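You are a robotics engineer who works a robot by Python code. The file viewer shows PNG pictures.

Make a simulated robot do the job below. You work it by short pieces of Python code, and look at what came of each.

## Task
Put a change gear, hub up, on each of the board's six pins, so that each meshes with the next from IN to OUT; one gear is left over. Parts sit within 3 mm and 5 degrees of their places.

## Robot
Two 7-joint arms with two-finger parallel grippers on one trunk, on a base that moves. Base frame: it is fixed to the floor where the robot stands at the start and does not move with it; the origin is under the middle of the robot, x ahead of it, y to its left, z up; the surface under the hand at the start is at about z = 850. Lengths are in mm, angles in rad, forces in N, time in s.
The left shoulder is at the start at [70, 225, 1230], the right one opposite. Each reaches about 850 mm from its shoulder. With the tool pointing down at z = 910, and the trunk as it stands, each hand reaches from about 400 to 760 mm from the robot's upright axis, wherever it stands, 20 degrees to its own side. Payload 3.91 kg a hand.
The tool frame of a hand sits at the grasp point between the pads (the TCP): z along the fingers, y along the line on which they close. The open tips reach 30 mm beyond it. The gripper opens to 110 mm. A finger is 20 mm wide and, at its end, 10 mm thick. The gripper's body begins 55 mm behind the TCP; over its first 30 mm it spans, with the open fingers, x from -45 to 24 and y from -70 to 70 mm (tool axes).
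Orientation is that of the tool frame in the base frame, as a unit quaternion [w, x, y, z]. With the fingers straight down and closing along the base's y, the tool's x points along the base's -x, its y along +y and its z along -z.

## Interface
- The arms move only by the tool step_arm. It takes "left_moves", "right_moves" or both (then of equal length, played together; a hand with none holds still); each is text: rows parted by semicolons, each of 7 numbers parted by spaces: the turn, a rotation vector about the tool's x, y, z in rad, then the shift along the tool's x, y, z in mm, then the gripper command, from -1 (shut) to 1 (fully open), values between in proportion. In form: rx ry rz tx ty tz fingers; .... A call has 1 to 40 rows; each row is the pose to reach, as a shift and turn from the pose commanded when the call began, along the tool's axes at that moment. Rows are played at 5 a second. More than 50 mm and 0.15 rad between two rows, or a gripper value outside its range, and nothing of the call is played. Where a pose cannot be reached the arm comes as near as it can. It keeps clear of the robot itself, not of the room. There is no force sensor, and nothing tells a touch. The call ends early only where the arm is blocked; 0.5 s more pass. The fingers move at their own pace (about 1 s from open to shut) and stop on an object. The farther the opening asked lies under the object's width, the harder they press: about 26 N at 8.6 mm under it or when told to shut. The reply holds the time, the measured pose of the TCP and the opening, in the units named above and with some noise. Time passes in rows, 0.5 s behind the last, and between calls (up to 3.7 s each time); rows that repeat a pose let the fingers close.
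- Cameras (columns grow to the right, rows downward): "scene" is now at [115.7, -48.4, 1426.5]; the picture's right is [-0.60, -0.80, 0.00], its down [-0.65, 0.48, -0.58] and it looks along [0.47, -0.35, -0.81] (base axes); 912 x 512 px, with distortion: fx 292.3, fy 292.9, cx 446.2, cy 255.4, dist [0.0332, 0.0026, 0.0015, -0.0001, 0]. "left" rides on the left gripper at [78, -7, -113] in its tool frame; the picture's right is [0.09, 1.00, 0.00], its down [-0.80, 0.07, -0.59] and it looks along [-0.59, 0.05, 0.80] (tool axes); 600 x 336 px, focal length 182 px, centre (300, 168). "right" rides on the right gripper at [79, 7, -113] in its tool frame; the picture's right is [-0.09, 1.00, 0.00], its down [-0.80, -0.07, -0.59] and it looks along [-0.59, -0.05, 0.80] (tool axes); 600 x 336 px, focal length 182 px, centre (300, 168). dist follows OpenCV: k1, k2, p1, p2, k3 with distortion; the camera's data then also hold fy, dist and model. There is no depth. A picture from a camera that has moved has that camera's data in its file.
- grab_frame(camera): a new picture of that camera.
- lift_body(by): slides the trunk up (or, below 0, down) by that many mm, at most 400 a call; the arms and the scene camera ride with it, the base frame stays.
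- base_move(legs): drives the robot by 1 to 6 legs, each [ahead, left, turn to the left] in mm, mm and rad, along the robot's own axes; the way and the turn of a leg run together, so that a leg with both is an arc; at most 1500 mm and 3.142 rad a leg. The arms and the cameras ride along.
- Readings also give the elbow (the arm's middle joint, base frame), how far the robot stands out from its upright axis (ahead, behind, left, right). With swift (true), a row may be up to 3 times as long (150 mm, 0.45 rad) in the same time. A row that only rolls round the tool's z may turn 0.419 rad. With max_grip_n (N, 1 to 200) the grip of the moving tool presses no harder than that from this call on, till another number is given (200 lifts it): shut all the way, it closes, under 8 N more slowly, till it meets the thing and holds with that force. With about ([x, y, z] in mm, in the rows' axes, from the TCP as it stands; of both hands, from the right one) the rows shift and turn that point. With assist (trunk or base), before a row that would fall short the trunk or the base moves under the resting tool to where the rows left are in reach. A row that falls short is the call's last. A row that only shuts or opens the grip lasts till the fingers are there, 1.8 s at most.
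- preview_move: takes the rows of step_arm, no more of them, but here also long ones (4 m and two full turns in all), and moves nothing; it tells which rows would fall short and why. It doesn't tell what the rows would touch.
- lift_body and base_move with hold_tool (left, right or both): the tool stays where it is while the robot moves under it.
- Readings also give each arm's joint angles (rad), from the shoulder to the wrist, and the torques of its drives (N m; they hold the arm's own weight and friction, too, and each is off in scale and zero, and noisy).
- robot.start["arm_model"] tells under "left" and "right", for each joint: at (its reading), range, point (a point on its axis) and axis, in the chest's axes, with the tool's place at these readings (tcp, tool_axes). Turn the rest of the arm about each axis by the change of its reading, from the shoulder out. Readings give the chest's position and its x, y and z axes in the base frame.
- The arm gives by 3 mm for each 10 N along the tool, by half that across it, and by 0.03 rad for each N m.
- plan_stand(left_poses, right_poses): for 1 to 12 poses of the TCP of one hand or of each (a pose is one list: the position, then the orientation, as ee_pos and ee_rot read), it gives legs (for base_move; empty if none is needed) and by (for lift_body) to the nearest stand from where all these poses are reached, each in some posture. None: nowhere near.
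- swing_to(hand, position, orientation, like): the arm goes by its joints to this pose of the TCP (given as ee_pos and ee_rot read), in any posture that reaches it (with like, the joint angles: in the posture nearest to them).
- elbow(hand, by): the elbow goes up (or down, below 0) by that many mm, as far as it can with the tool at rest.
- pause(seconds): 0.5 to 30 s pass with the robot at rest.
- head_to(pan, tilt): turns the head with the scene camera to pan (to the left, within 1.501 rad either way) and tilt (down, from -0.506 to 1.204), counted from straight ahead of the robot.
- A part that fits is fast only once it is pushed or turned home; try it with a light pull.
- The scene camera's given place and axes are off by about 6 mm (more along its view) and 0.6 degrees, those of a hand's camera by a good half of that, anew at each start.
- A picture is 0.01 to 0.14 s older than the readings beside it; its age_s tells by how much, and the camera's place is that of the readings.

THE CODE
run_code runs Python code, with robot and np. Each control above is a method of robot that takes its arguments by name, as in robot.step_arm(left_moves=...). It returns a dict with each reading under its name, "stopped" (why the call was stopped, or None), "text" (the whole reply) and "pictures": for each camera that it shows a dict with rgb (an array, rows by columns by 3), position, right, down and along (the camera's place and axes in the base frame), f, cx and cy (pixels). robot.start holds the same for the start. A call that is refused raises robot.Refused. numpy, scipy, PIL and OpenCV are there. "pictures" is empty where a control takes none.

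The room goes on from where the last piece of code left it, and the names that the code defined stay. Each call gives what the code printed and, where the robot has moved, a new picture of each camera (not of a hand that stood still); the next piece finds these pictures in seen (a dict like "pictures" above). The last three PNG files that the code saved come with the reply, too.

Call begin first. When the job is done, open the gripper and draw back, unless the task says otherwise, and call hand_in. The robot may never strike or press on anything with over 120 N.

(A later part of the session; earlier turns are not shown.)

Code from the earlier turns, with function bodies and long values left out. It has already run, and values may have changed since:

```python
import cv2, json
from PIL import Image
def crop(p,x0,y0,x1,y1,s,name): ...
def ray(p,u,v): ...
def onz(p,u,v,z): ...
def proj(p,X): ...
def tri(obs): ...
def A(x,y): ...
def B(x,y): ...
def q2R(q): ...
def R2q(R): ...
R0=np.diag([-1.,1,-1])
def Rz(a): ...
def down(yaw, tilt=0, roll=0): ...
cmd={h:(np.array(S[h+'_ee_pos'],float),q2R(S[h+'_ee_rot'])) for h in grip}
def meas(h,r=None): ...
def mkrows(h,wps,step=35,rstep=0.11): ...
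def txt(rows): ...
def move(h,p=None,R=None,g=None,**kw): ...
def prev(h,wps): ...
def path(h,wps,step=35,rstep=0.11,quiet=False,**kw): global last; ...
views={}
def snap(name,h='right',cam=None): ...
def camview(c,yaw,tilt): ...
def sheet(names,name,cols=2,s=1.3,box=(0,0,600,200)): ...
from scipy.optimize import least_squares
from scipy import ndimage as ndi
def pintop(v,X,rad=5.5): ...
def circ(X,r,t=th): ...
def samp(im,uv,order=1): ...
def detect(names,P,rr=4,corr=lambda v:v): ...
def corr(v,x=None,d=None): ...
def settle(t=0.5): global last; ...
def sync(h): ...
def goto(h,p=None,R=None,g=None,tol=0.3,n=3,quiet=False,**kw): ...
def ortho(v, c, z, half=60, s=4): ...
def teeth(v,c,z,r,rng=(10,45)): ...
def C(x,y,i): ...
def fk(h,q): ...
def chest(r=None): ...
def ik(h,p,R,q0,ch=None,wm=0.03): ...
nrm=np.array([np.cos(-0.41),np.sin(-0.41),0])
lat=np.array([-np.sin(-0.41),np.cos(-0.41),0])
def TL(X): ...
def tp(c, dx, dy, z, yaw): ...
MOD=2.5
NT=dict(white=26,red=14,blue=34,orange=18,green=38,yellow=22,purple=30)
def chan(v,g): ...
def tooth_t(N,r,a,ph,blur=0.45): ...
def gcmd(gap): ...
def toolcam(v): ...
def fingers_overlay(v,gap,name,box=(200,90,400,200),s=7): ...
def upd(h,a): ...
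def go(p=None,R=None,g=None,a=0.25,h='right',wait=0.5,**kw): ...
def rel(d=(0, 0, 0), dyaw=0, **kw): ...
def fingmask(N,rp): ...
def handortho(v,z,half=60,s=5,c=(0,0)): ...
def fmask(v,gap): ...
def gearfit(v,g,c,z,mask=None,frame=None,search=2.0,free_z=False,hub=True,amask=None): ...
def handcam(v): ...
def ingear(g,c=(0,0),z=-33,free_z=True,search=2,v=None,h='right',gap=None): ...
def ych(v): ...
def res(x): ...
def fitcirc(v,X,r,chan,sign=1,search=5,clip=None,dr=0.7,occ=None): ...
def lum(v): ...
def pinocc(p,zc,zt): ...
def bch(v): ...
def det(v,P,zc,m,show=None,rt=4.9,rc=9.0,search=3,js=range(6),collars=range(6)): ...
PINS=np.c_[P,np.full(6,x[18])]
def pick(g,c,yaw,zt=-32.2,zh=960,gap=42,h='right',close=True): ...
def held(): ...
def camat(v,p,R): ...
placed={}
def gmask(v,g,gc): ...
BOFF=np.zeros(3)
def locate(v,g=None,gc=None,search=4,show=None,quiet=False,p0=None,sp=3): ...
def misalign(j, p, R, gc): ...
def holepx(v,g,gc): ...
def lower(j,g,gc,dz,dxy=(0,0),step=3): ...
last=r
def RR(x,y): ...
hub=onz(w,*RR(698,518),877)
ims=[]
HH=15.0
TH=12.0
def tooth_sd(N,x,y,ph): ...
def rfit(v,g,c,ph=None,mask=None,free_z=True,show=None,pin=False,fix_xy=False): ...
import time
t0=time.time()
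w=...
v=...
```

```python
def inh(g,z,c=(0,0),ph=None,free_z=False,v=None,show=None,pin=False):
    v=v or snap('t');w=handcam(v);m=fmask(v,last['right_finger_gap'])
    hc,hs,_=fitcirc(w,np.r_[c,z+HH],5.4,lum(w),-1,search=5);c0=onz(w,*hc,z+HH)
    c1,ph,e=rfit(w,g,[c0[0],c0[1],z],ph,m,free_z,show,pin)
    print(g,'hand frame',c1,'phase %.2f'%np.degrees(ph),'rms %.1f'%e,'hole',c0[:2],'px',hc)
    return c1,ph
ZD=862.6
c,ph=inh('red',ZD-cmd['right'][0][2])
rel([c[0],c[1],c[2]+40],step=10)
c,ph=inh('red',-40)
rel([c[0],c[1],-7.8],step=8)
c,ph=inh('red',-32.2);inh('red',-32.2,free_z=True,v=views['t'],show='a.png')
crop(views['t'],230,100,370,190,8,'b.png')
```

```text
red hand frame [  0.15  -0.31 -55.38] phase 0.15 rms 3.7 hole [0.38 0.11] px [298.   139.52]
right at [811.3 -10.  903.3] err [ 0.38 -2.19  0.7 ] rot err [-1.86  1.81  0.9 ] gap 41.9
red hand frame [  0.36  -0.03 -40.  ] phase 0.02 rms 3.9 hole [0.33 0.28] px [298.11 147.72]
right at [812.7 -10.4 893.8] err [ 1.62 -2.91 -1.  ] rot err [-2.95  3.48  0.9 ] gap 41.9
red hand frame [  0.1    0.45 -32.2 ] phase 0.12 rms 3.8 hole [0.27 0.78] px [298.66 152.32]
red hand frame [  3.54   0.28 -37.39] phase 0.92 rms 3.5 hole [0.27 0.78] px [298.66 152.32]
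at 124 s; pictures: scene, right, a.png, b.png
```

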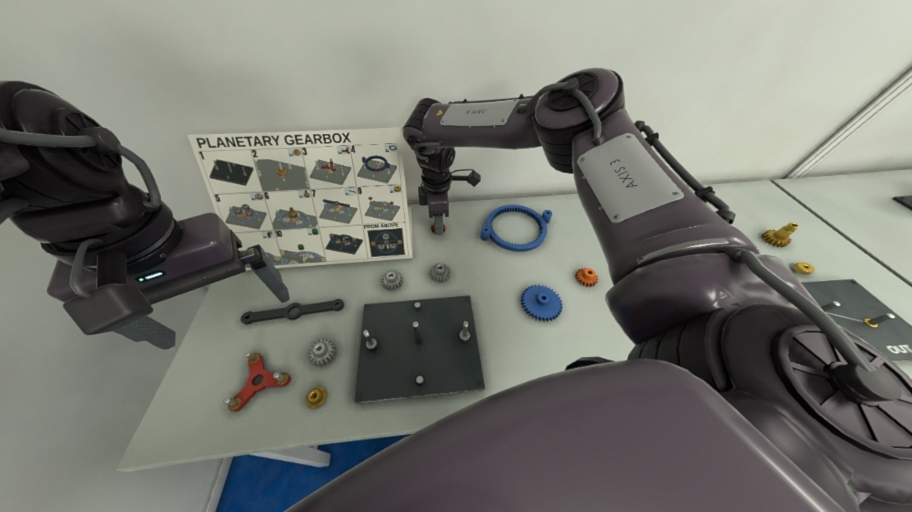

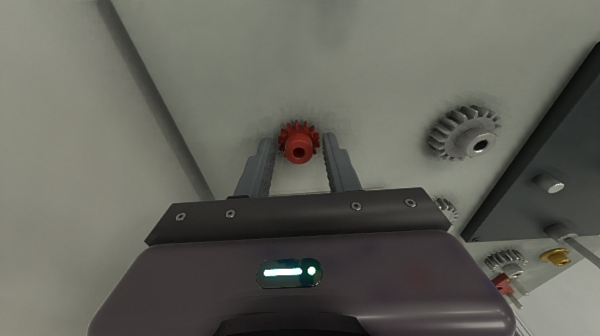

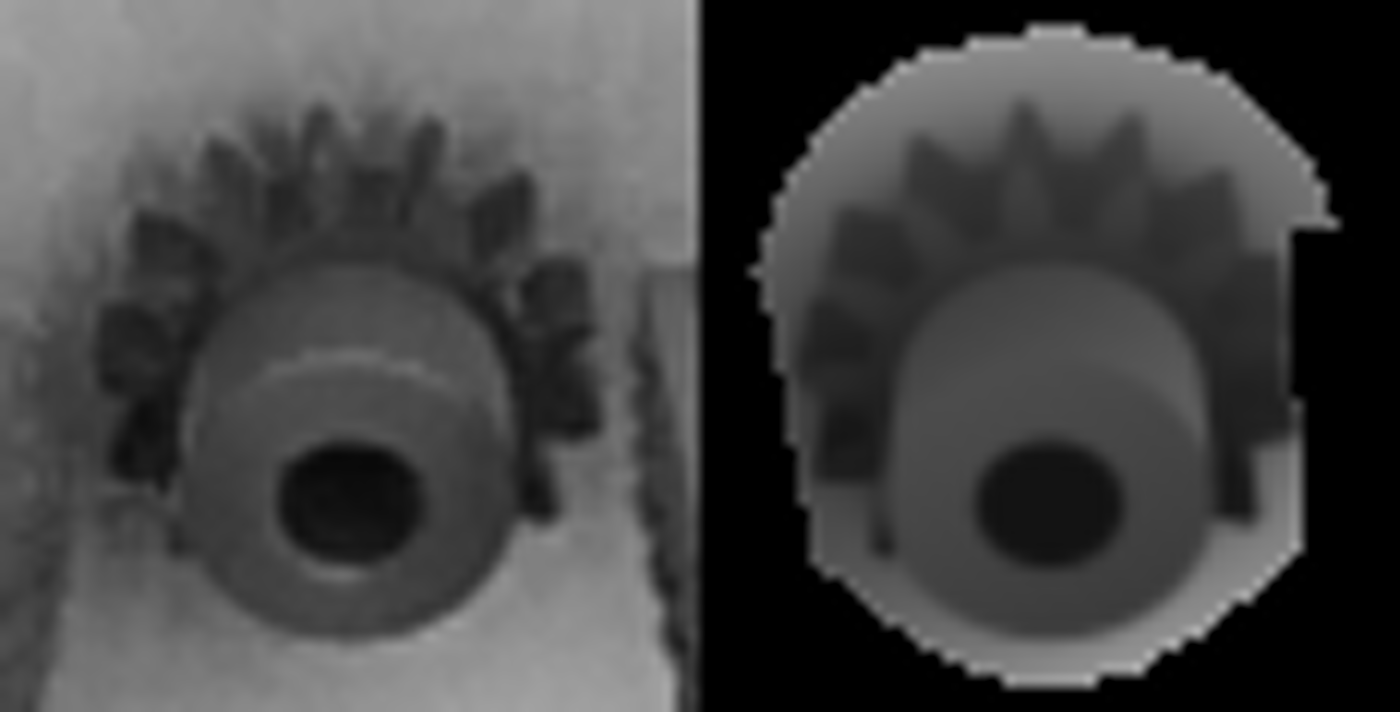

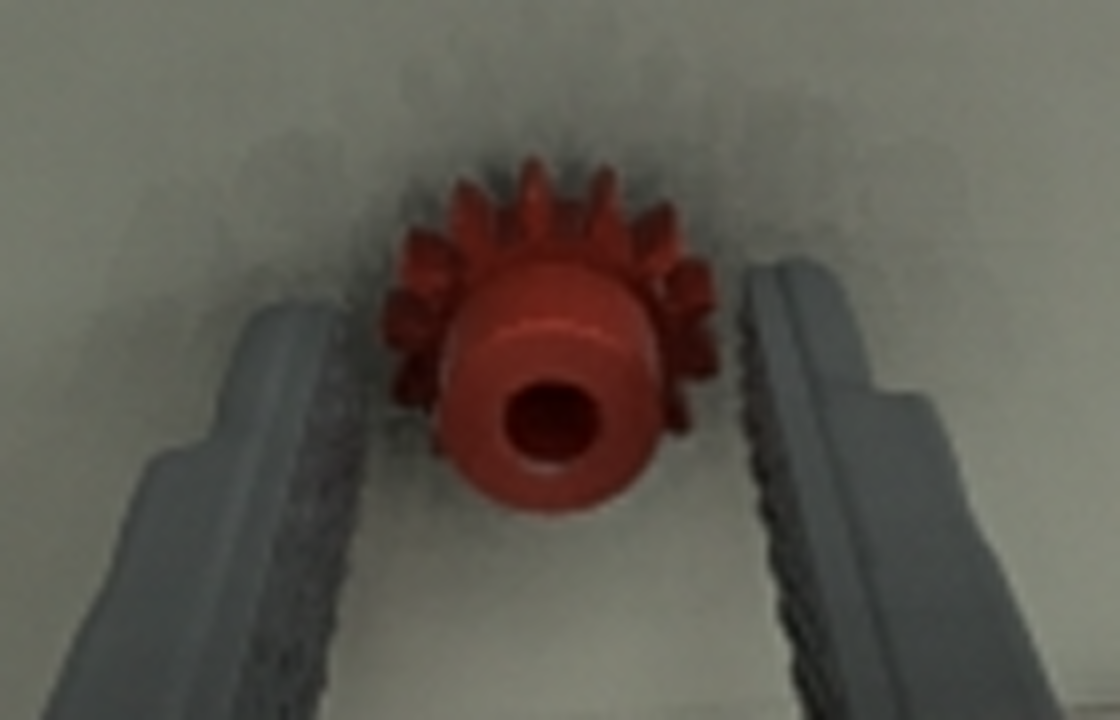

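```python
go(g=-1,a=0);settle(0.5);assert held()
GC,GPH=inh('red',-32.2);views['rg']=views['t']
rel([0,0,8],step=8);inh('red',-32.2)
go(cmd['right'][0]-30*lat-30*nrm+[0,0,25],step=10);inh('red',-32.2);assert held()
go(cmd['right'][0]-30*nrm+[0,0,28],step=10);inh('red',-32.2);assert held()
# out over free table
go([640,-70,956],step=10);inh('red',-32.2);assert held()
print(last['right_joint angles'])
```

```text
right at [812.3 -10.  893.7] err [ 1.22 -2.51 -1.1 ] rot err [-3.01 -3.73  3.68] gap 22.7
red hand frame [  0.67   0.15 -32.2 ] phase 0.49 rms 3.9 hole [0.78 0.69] px [298.61 152.84]
right at [812.4  -9.8 902.3] err [ 1.31 -2.31 -0.5 ] rot err [-3.01 -3.73  3.68] gap 22.7
red hand frame [  0.63   0.12 -32.2 ] phase 0.37 rms 4.3 hole [0.78 0.73] px [298.66 152.84]
right at [772.1 -22.1 927.3] err [ 0.48  0.94 -0.5 ] rot err [-3.01 -3.73  3.68] gap 22.7
red hand frame [  0.58   0.19 -32.2 ] phase 1.48 rms 4.1 hole [0.85 0.66] px [298.59 152.92]
right at [743.7 -11.1 953.9] err [-0.3  -0.2  -2.02] rot err [-2.83 -5.57  2.76] gap 22.7
red hand frame [  0.6    0.29 -32.2 ] phase 1.74 rms 4.7 hole [0.93 0.67] px [298.61 152.99]
right at [637.4 -70.7 954.8] err [-2.6 -0.7 -1.2] rot err [-1.69 -2.1   2.07] gap 22.7
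red hand frame [  0.57   0.22 -32.2 ] phase 1.49 rms 5.2 hole [0.88 0.68] px [298.61 152.94]
[2.011, 1.133, -2.152, 1.873, -1.347, 0.112, 1.112]
at 134 s; pictures: scene, right
```

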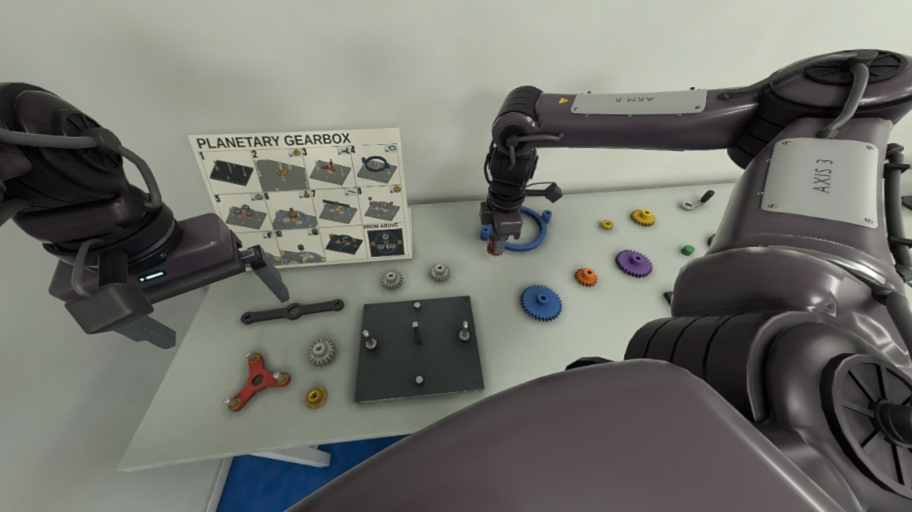

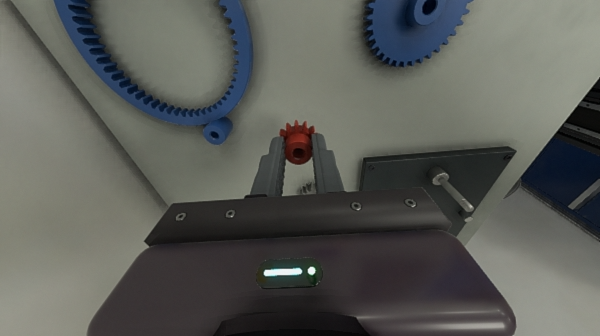

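```python
def drive(dx,dy):
    global last
    b0=np.array(last['robot x, y, heading'])
    r=robot.base_move(legs=[[dx,dy,0]]);last=r;settle()
    b1=np.array(last['robot x, y, heading']);print('base',b1,r['stopped'])
    p,R=cmd['right'];dR=Rz(b1[2]-b0[2]);cmd['right']=(np.r_[b1[:2],0]+dR@(p-np.r_[b0[:2],0]),dR@R);print(cmd['right'][0],last['right_ee_pos'],last['right_finger_gap']);upd('right',0.4)
drive(-155,-170)
robot.head_to(pan=-0.8,tilt=0.95)
inh('red',-32.2)
prev('right',[([380,-330,956],down(0.3),-1),([PINS[1,0],PINS[1,1],956],down(0),-1),([PINS[1,0],PINS[1,1],908],down(0),-1)])
```

```text
base [36.3  98.3   0.01] None
[ 481.98 -240.19  955.67] [480.6, -242.3, 955.6] 22.7
red hand frame [  0.64  -0.21 -32.2 ] phase 25.13 rms 7.0 hole [0.75 0.65] px [298.56 152.82]
right hand would fall short: row 6, 7, 8, 9, 10, 11, 12, 13 (row 6: joint 3, 5 at its end (1 is at the shoulder); short by 15.0 mm and 0.087 rad; another posture of the arm reaches the last pose; with assist the robot looks for a place from which the rows are in reach)
at 138 s; pictures: scene, right, left
```

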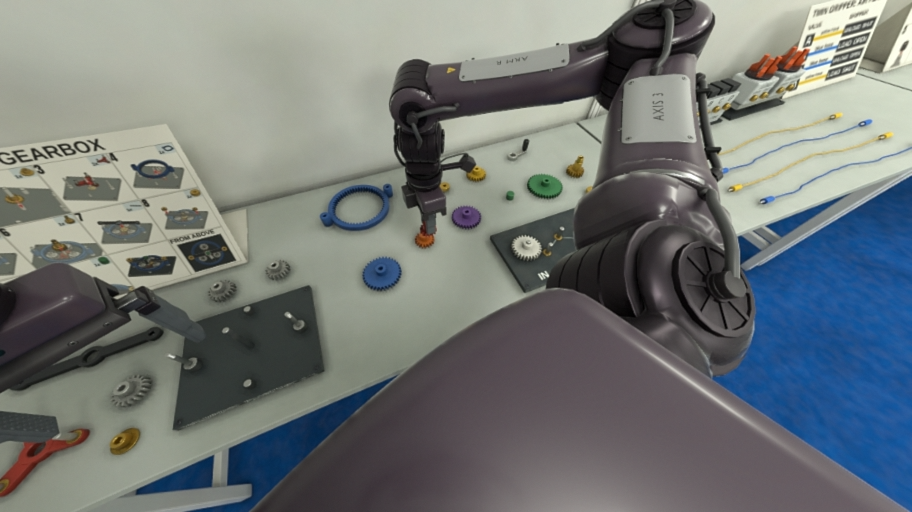

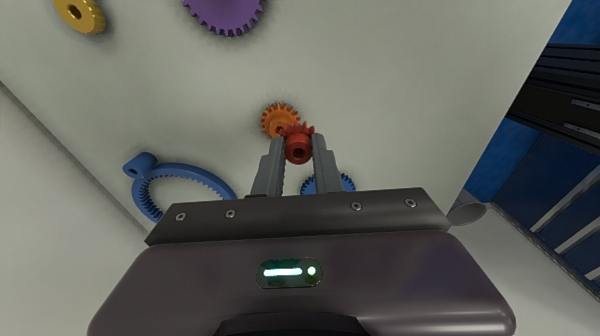

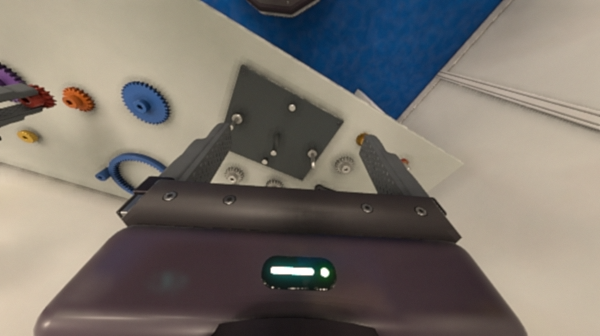

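```python
def prev(h,wps,step=45,rstep=0.14):
    rows,end=mkrows(h,wps,step,rstep)
    r=robot.preview_move(**{h+'_moves':txt(rows)})
    print(r['text'][:230]);return 'every row' in r['text']
P2=PINS[1,:2]
for via in ([430,-420],[400,-500],[360,-560],[330,-600]):
    print(via);prev('right',[(via+[956],down(0.3),-1),([*P2,956],down(0),-1),([*P2,908],down(0),-1)],25)
print(last['right_joint angles'])
for tr in (0,50,100):
    cp,cR=chest()
    for n,c,z in [('blue',[499,-110],894),('orange',[503,-244],894),('mid',[400,-300],956),('p2h',P2,956),('p2',P2,908),('p4',PINS[3,:2],908),('green',[399,-623],894),('p6',PINS[5,:2],908)]:
        q,e,m,el=ik('right',[*c,z],down(0),np.array([1.3,1.2,-1.7,1.8,-1.2,0.1,2]),(cp+[0,0,tr],cR));print(tr,n,q,round(e,1),round(m,2),el)
```

```text
[430, -420]
right hand would fall short: row 9, 10, 11, 12, 13, 14, 15, 16, 17 (row 9: joint 3, 5 at its end (1 is at the shoulder); short by 26.0 mm and 0.035 rad; another posture of the arm reaches the last pose; with assist the robot looks
[400, -500]
right hand would fall short: row 8, 9, 10, 11, 12, 13, 14, 15, 16, 17, 18, 19, 20 (row 8: joint 3, 5 at its end (1 is at the shoulder); short by 25.0 mm and 0.087 rad; another posture of the arm reaches the last pose; with assist 
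[360, -560]
right hand would fall short: row 7, 8, 9, 10, 11, 12, 13, 14, 15, 16, 17, 18, 19, 20, 21, 22, 23 (row 7: joint 3, 5 at its end (1 is at the shoulder); short by 20.0 mm and 0.052 rad; another posture of the arm reaches the last pos
[330, -600]
right hand would fall short: row 6, 7, 8, 9, 10, 11, 12, 13, 14, 15, 16, 17, 18, 19, 20, 21, 22, 23, 24, 25, 26 (row 6: joint 3, 5 at its end (1 is at the shoulder); short by 4.0 mm and 0.0 rad; another posture of the arm reaches 
[2.011, 1.134, -2.152, 1.873, -1.347, 0.112, 1.11]
0 blue [ 1.72  0.77 -2.02  1.79 -1.21  0.03  2.57] 0.0 0.25 [ 333.82 -321.31 1258.21]
0 orange [ 1.71  1.07 -2.    1.69 -1.26  0.03  2.19] 0.0 0.21 [ 267.15 -380.01 1246.48]
0 mid [ 2.45  1.49 -2.53  2.04 -1.47  0.02  2.1 ] 0.0 0.0 [ 144.11 -424.04 1250.41]
0 p2h [ 0.63  2.21 -1.14  2.14 -0.98  0.22  1.7 ] 0.0 0.36 [  17.22 -378.2  1370.07]
0 p2 [ 0.77  2.08 -1.33  2.08 -0.98  0.09  1.65] 0.0 0.43 [  20.84 -398.1  1328.19]
0 p4 [ 0.67  2.13 -1.4   1.8  -0.85  0.28  1.4 ] 0.0 0.44 [  22.63 -391.95 1345.45]
0 green [ 1.53  1.26 -1.99  0.59 -1.29  0.37  0.96] 0.0 0.17 [ 216.07 -405.99 1220.08]
0 p6 [ 0.64  1.99 -1.51  1.29 -0.84  0.53  1.1 ] 0.0 0.58 [  47.08 -408.77 1316.46]
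50 blue [ 1.53  0.76 -1.93  1.7  -1.19 -0.08  2.5 ] 0.0 0.28 [ 336.65 -319.01 1266.11]
50 orange [ 1.49  1.05 -1.88  1.61 -1.2  -0.05  2.13] 0.0 0.27 [ 272.48 -376.25 1263.53]
50 mid [ 1.37  1.5  -1.58  1.99 -1.39 -0.1   2.06] 0.0 0.08 [ 148.41 -423.9  1274.14]
50 p2h [ 0.76  2.08 -1.32  2.08 -0.97  0.09  1.66] 0.0 0.43 [  22.8  -398.35 1379.21]
50 p2 [ 0.66  1.98 -1.38  2.01 -0.83  0.03  1.65] 0.0 0.5 [  48.46 -409.67 1364.37]
50 p4 [ 0.76  2.01 -1.56  1.73 -0.8   0.21  1.38] 0.0 0.55 [  31.66 -406.36 1362.1 ]
50 green [ 1.34  1.19 -1.98  0.52 -1.15  0.49  1.03] 0.0 0.32 [ 231.62 -397.08 1244.85]
50 p6 [ 0.66  1.89 -1.63  1.23 -0.71  0.52  1.15] 0.0 0.68 [  61.41 -417.82 1340.49]
100 blue [ 1.33  0.74 -1.82  1.59 -1.16 -0.18  2.41] 0.0 0.3 [ 333.97 -313.56 1272.65]
100 orange [ 1.28  1.01 -1.75  1.5  -1.14 -0.12  2.06] 0.0 0.33 [ 275.95 -368.83 1279.  ]
100 mid [ 1.18  1.46 -1.53  1.92 -1.25 -0.16  2.01] 0.0 0.22 [ 158.39 -421.75 1312.21]
100 p2h [ 0.68  1.97 -1.4   2.01 -0.84  0.02  1.65] 0.0 0.5 [  47.9  -410.31 1411.71]
100 p2 [ 0.56  1.86 -1.42  1.92 -0.71 -0.02  1.65] 0.0 0.59 [  75.34 -419.65 1390.39]
100 p4 [ 0.81  1.9  -1.7   1.64 -0.7   0.17  1.38] 0.0 0.67 [  50.43 -417.19 1383.69]
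100 green [ 1.18  1.08 -2.11  0.42 -0.93  0.67  1.2 ] 0.0 0.38 [ 248.65 -382.2  1263.85]
100 p6 [ 0.46  1.77 -1.63  1.16 -0.48  0.55  1.3 ] 0.0 0.8 [  89.41 -424.46 1367.06]
at 138 s; pictures: scene
```

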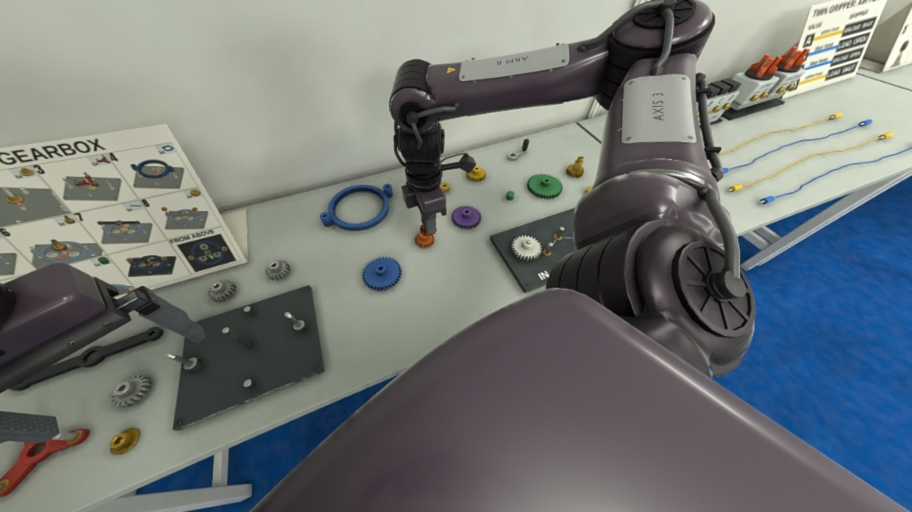

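```python
r=robot.lift_body(by=100,hold_tool='right');last=r;settle();print(r['stopped'],last['right_ee_pos'],last['right_ee_rot'],last['right_joint angles'],last['right_finger_gap'],cmd['right'][0],R2q(cmd['right'][1]))
upd('right',0.6)
prev('right',[([380,-330,956],down(0.3),-1),([*P2,956],down(0),-1),([*P2,908],down(0),-1)],25)
```

```text
None [481.5, -240.7, 955.1] [-0.001, -0.55, 0.835, -0.003] [1.787, 1.068, -2.222, 1.777, -1.1, 0.003, 1.089] 22.7 [ 481.43 -241.04  955.64] [-0.0005846688245534106, -0.550688444490333, 0.8347086744656131, -0.001823194735074698]
every row is in reach
at 141 s; pictures: scene, left
```

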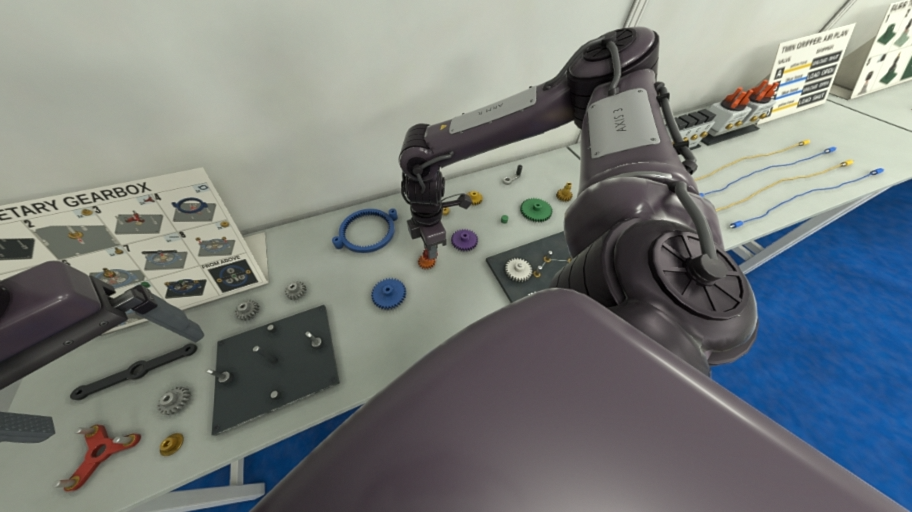

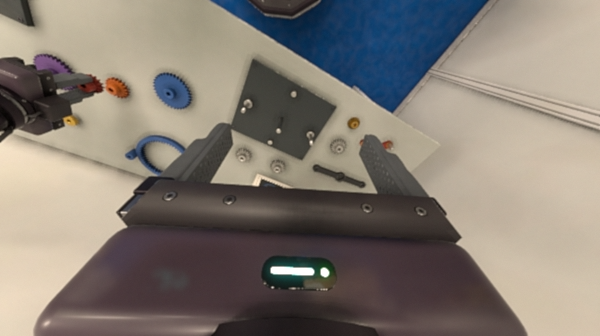

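```python
go([400,-330,956],down(0.2),step=10,rstep=0.07);assert held()
go([P2[0]+45,P2[1]-15,956],down(-0.41),step=10,rstep=0.07);assert held()
v=snap('m2');print(last['right_joint angles'])
GC=np.array([0.7,0.2,-32.2])
p,R=locate(v,'red',GC,search=8,sp=6,show='a.png')
inh('red',-32.2,v=v,show='b.png')
```

```text
right at [ 398.2 -329.5  956.8] err [-1.8  0.5  0.8] rot err [ 4.18 -1.59  2.32] gap 22.7
right at [ 304.5 -434.   955.6] err [-1.27  0.34 -0.4 ] rot err [ 3.51 -2.77  3.05] gap 22.7
[1.726, 1.899, -2.056, 1.838, -1.251, -0.136, 1.913]
located [ 304.45 -433.97  956.87] d [-0.95  0.23  0.95  2.28 -3.55  1.27] n 10 res [ 0.  -0.3  0.2  0.5 -0.1  0.1  0.1 -0.1 -0.1  0.1  0.2  0.3 -0.1 -0.1  0.1 -0.5  0.  -0.  -0.1  0.2]
red hand frame [  0.48   0.38 -32.2 ] phase 3.08 rms 9.1 hole [0.65 0.38] px [298.24 152.74]
at 148 s; pictures: scene, right, a.png, b.png
```

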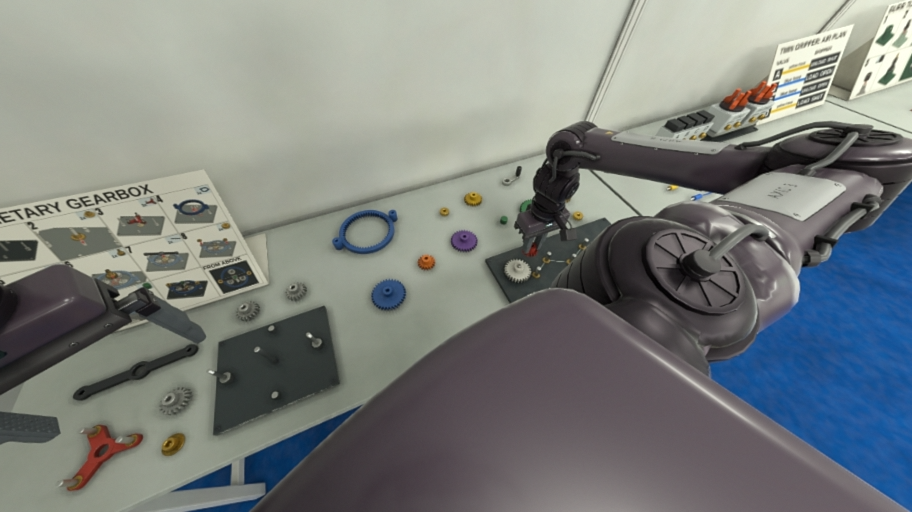

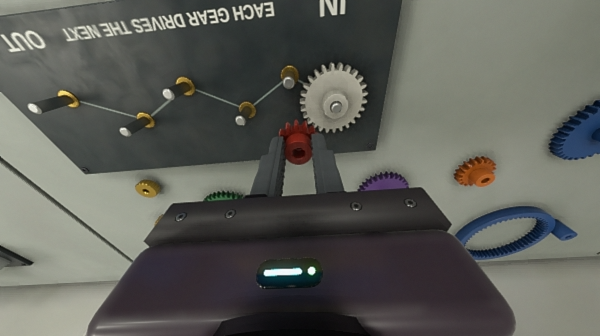

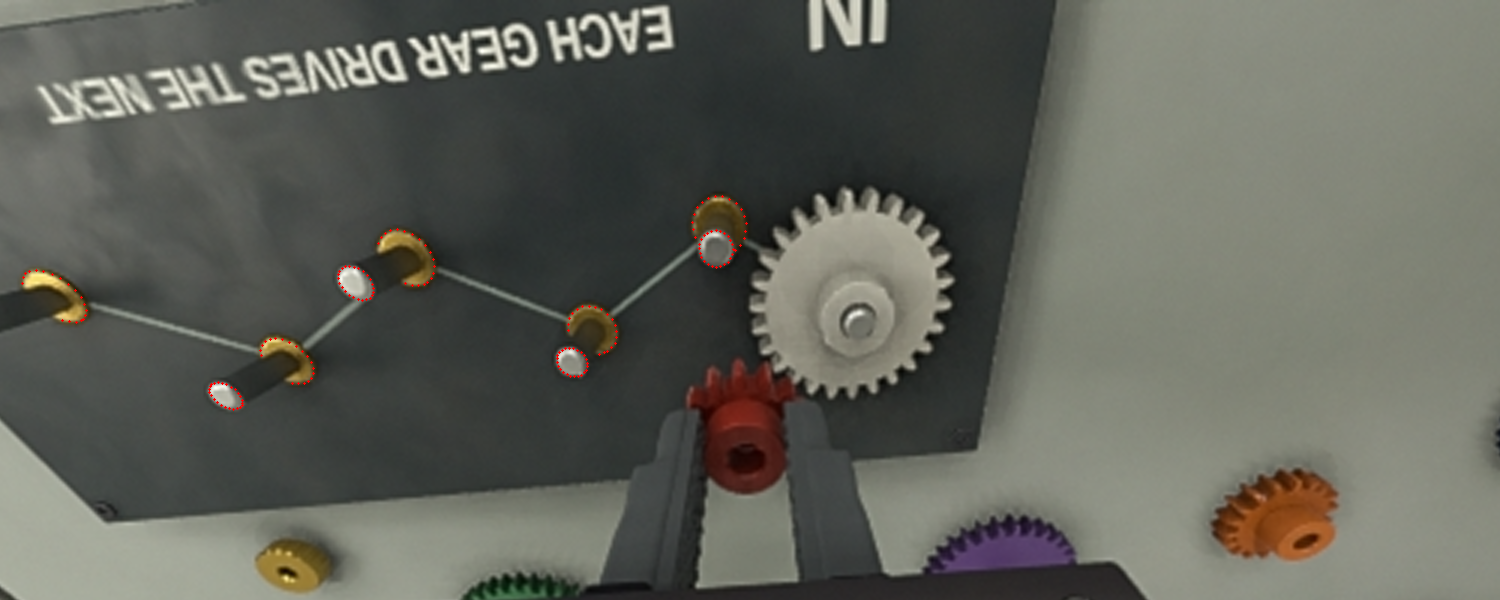

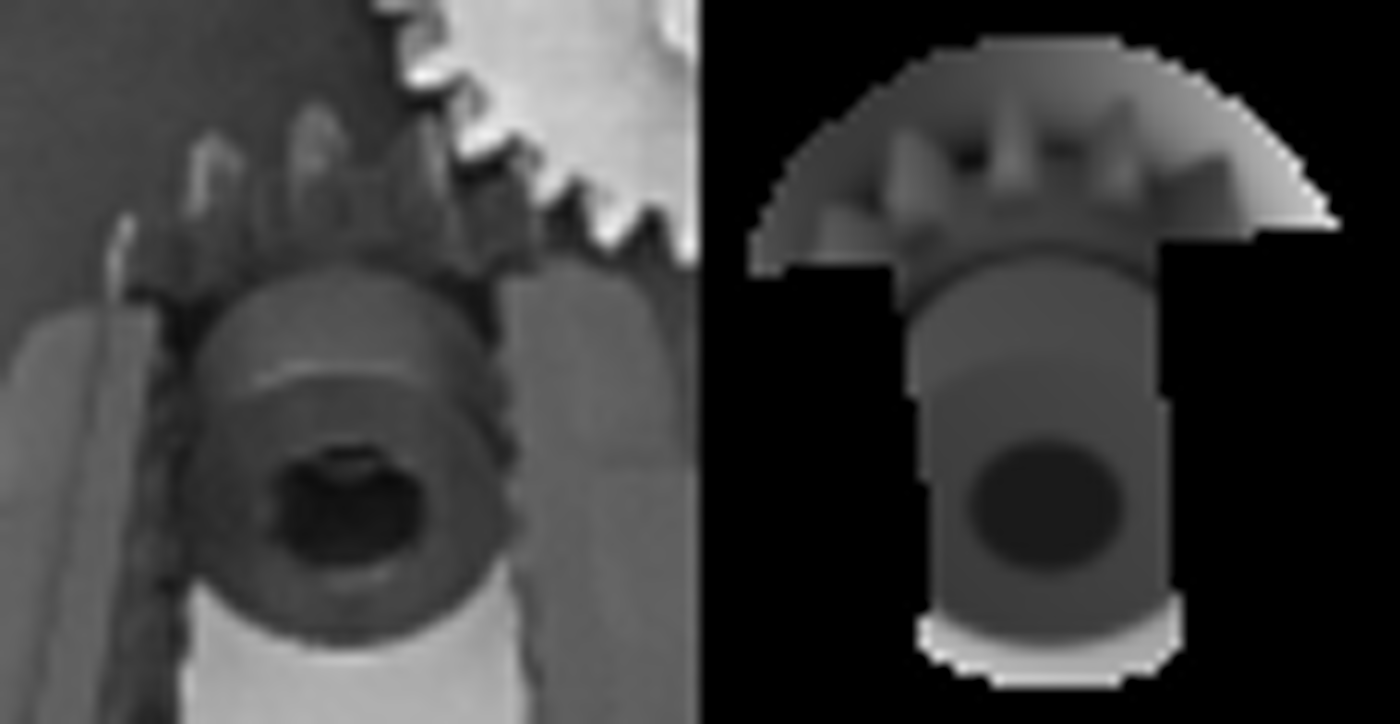

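```python
ZS=878.5
def nbphase(v,p,R,j,g=None,gc=None,show=None):
    w=camat(v,p,R);m=gmask(v,g,gc)
    c,ph,e=rfit(w,placed[j],np.r_[PINS[j,:2],ZS],None,m,False,show,pin=True)
    print(placed[j],'on pin',j+1,'offset',c[:2]-PINS[j,:2],'phase %.2f'%np.degrees(ph),'rms %.1f'%e);return c,ph
def mesherr(ja,ga,pa,jb,gb,pb):
    d=PINS[jb]-PINS[ja];t=np.arctan2(d[1],d[0]);Pp=np.pi*MOD
    return ((MOD*NT[ga]/2*(pa-t)+MOD*NT[gb]/2*(pb-t-np.pi))%Pp)-Pp/2
def yawof(R):
    H=R@R0;return np.arctan2(H[1,0],H[0,0])
cA,phA=nbphase(v,p,R,0,'red',GC,'b.png')
print(np.degrees(gearfit(camat(v,p,R),'white',PINS[0],ZS,mask=gmask(v,'red',GC))[1]))
GPH=np.radians(1.0);GC=np.array([0.6,0.2,-32.2])
y0=-0.6;yaw=y0-mesherr(0,'white',phA,1,'red',GPH+y0)/(MOD*14/2);print(yaw,mesherr(0,'white',phA,1,'red',GPH+yaw))
def hover(j,g,gc,yaw,z=950,ph=None):
    Rt=down(yaw);tgt=np.r_[PINS[j,:2]-(Rz(yaw)@gc)[:2],z]
    go(tgt-BOFF,Rt,step=10,rstep=0.07)
    v=snap('t');p,R=locate(v,g,gc,show='a.png');d=misalign(j,p,R,gc);print('d',d,'yaw',yawof(R),'hole',holepx(v,g,gc));return d,p,R
d,p,R=hover(1,'red',GC,yaw)
```

```text
white on pin 1 offset [ 0.22 -0.05] phase 6.85 rms 4.9
6.770354164189917
-0.5096979453758325 8.881784197001252e-16
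right at [ 260.  -419.7  950.2] err [-0.15 -0.48  0.2 ] rot err [-2.36  6.82 -2.1 ] gap 22.7
located [ 260.09 -419.51  950.49] d [-0.05 -0.24  0.47 -0.49  1.09 -0.86] n 5 res [ 0.1 -0.  -0.2  0.2  0.  -0.2  0.   0.1 -0.  -0.2]
d [ 0.18  0.31 -9.23] yaw -0.5109587531638009 hole [297.99 152.42]
at 150 s; pictures: scene, right, b.png, a.png
```

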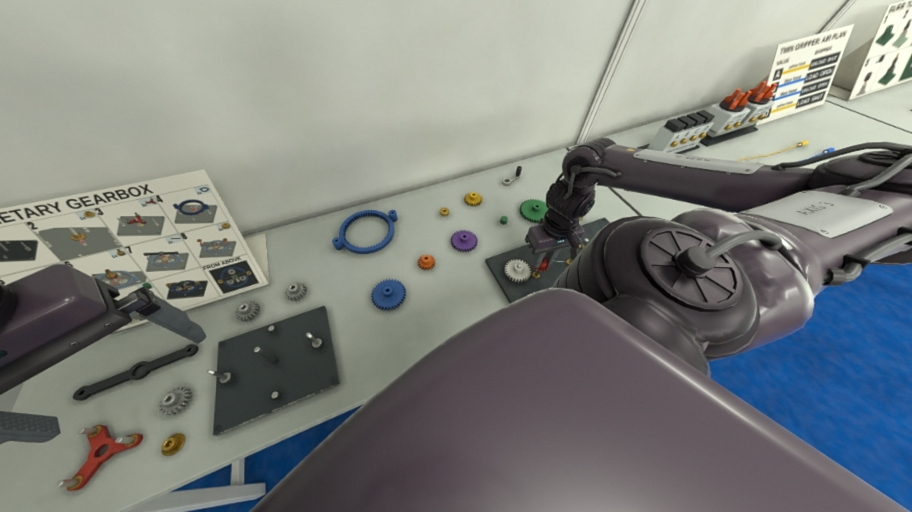

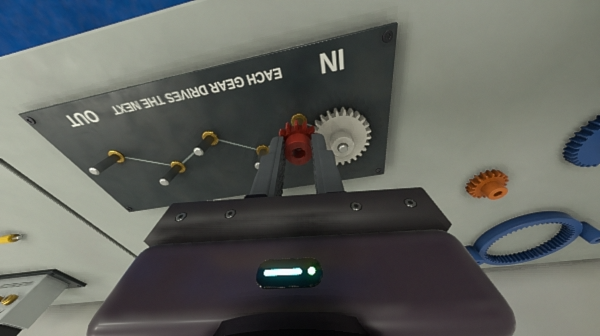

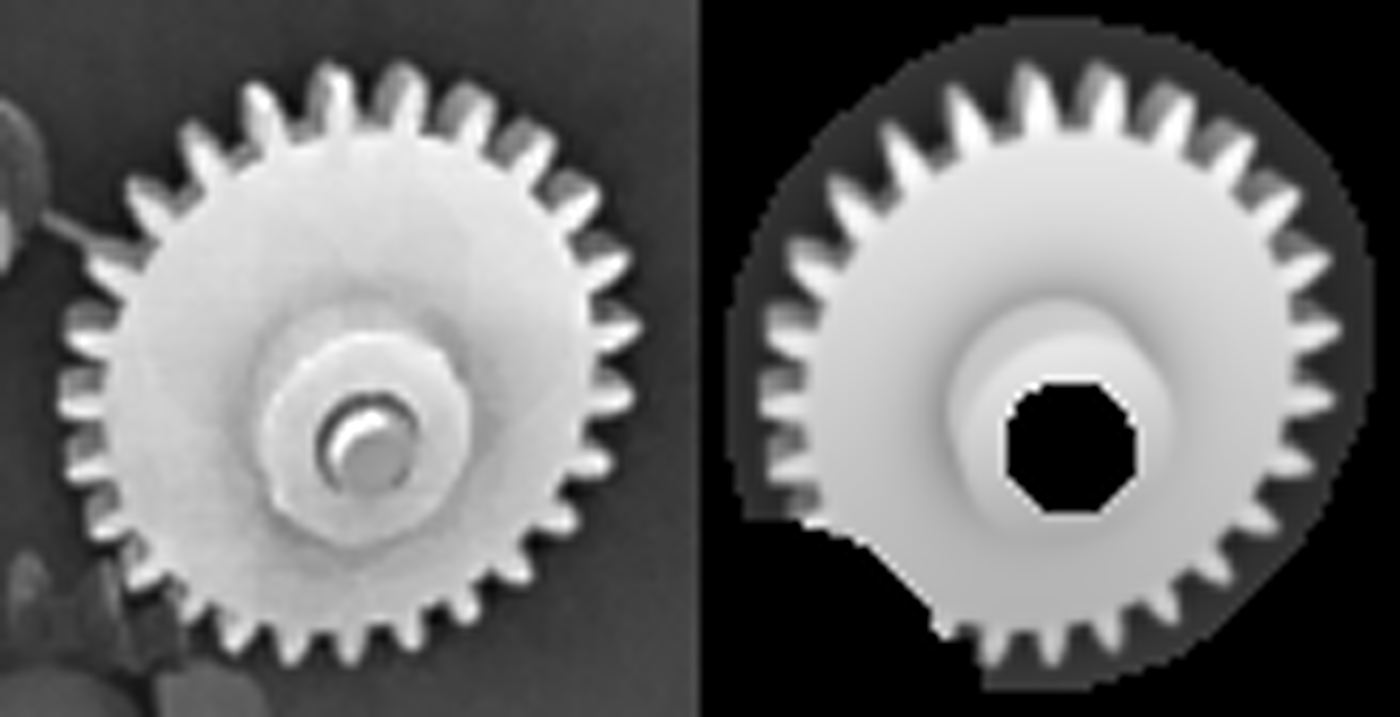

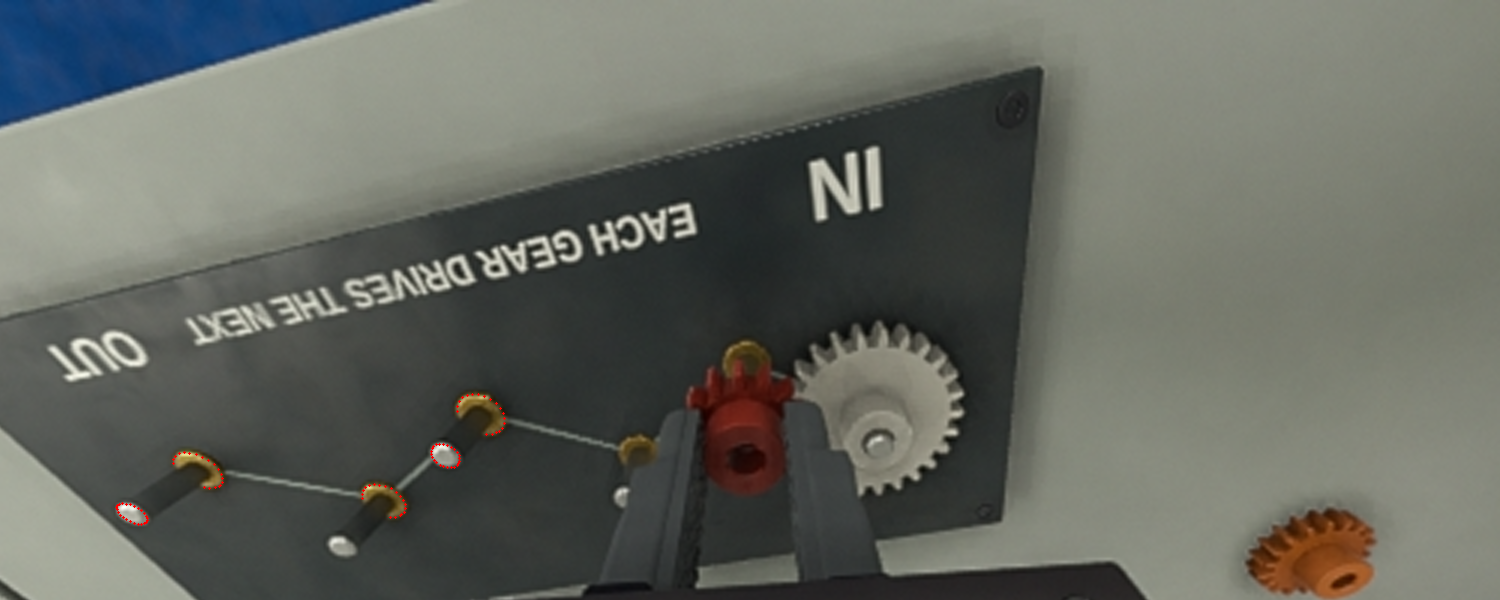

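```python
d,e0=lower(1,'red',GC,5,(0.1,0.15))
for dz in [3,2.5,2.5,4,5]:
    d,e=lower(1,'red',GC,dz)
    if e[2]-e0[2]>1.5:print('held up');break
crop(views['t'],230,80,400,190,8,'a.png')
```

```text
dz 5 d [ 0.62  0.24 -4.66] loc-cmd [-0.59 -0.31  0.89] meas-cmd [-0.34 -0.78  0.58] hole [297.89 152.42] tq [1.91, -0.77, 7.35, 1.83] gap 22.7
dz 3 d [-0.05  0.16 -1.32] loc-cmd [ 0.07 -0.25  0.56] meas-cmd [-0.64 -0.88 -0.12] hole [297.99 152.49] tq [1.92, -0.69, 7.24, 1.64] gap 22.7
dz 2.5 d [ 0.27 -0.1   1.34] loc-cmd [-0.25  0.    0.4 ] meas-cmd [-0.74 -1.68 -0.52] hole [298.02 152.42] tq [2.04, -1.42, 7.24, 1.23] gap 22.7
dz 2.5 d [ 0.33 -0.53  3.07] loc-cmd [-0.23  0.45  1.16] meas-cmd [-1.34 -0.18  0.98] hole [298.02 152.47] tq [2.53, -1.03, 8.0, 1.44] gap 22.7
dz 4 d [ 0.64 -1.1   6.92] loc-cmd [-0.63  1.02  1.32] meas-cmd [-0.94 -0.68  0.08] hole [298.02 152.44] tq [2.32, -0.82, 7.62, 1.63] gap 22.7
dz 5 d [ 0.7  -1.43 12.11] loc-cmd [-0.73  1.34  1.12] meas-cmd [-1.04 -0.18 -1.02] hole [298.02 152.49] tq [2.49, -0.59, 7.74, 1.69] gap 22.7
at 157 s; pictures: scene, right, a.png
```

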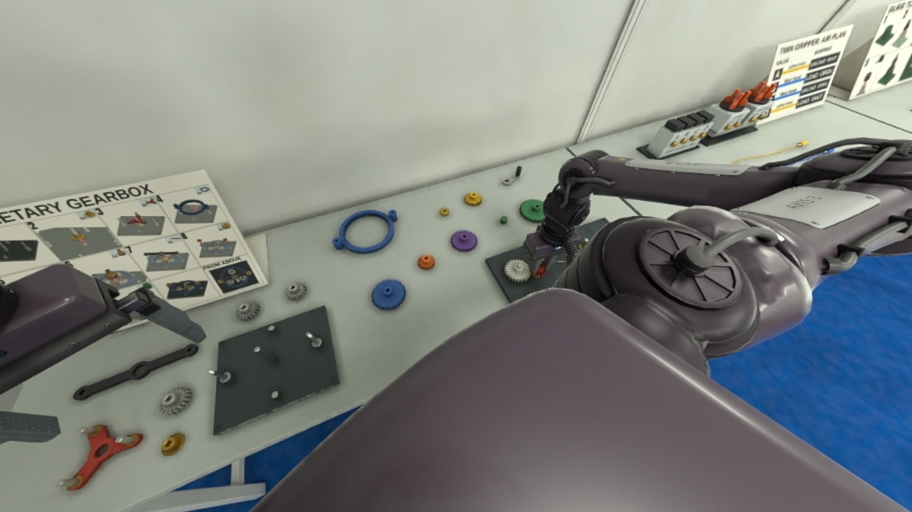

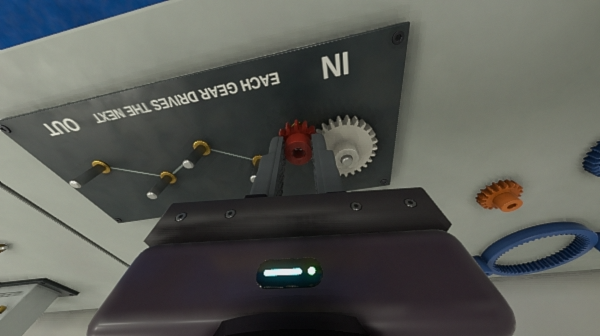

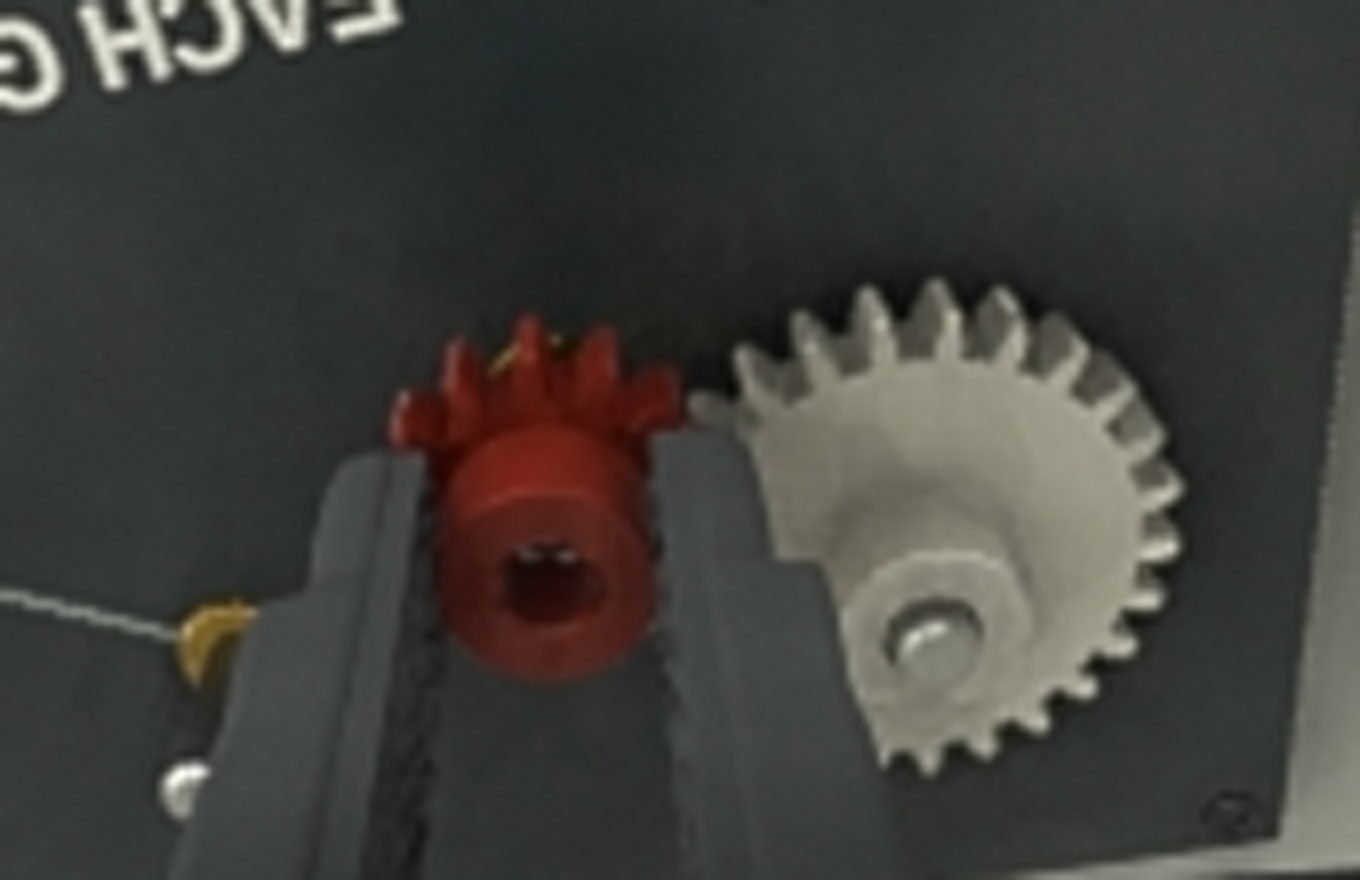

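```python
for dz in [4,2.5,2.5,3,3,2.5,1.5,1.5]:
    d,e=lower(1,'red',GC,dz)
    if e[2]-1.0>1.5:print('held up');break
crop(views['t'],230,80,400,190,8,'a.png')
```

```text
dz 4 d [ 0.34 -0.74 16.22] loc-cmd [-0.34  0.66  1.01] meas-cmd [-0.94 -0.48  0.38] hole [297.87 152.69] tq [2.46, -0.81, 7.52, 1.53] gap 22.7
dz 2.5 d [ 0.2  -0.85 18.44] loc-cmd [-0.2   0.78  1.3 ] meas-cmd [-0.04  0.52  0.38] hole [298.02 152.57] tq [2.6, -0.6, 7.52, 1.58] gap 22.7
dz 2.5 d [ 0.4  -0.94 21.64] loc-cmd [-0.38  0.87  0.59] meas-cmd [-0.34  0.82 -0.12] hole [297.89 152.29] tq [2.39, -0.79, 7.55, 1.52] gap 22.7
dz 3 d [ 0.47 -1.04 25.34] loc-cmd [-0.44  0.96 -0.1 ] meas-cmd [ 0.06  1.12 -0.02] hole [297.89 152.62] tq [2.51, -0.65, 7.41, 1.58] gap 22.7
dz 3 d [ 0.54 -1.01 27.95] loc-cmd [-0.52  0.98  0.29] meas-cmd [ 0.26  0.62 -0.32] hole [297.99 153.77] tq [2.61, -0.46, 7.31, 1.56] gap 22.7
dz 2.5 d [ 0.4  -1.15 29.7 ] loc-cmd [-0.37  1.12  1.04] meas-cmd [-0.84  0.22 -0.23] hole [297.72 154.87] tq [2.32, -1.06, 7.43, 1.58] gap 22.7
dz 1.5 d [ 0.39 -1.44 29.92] loc-cmd [-0.37  1.43  2.32] meas-cmd [-0.84  0.22  0.77] hole [297.84 155.27] tq [2.23, -0.97, 6.53, 1.36] gap 22.7
dz 1.5 d [ 0.36 -0.99 30.18] loc-cmd [-0.35  0.94  3.56] meas-cmd [-0.84  0.22  2.27] hole [297.62 155.32] tq [1.91, -1.06, 5.76, 1.2] gap 22.7
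held up
at 165 s; pictures: scene, right, a.png
```

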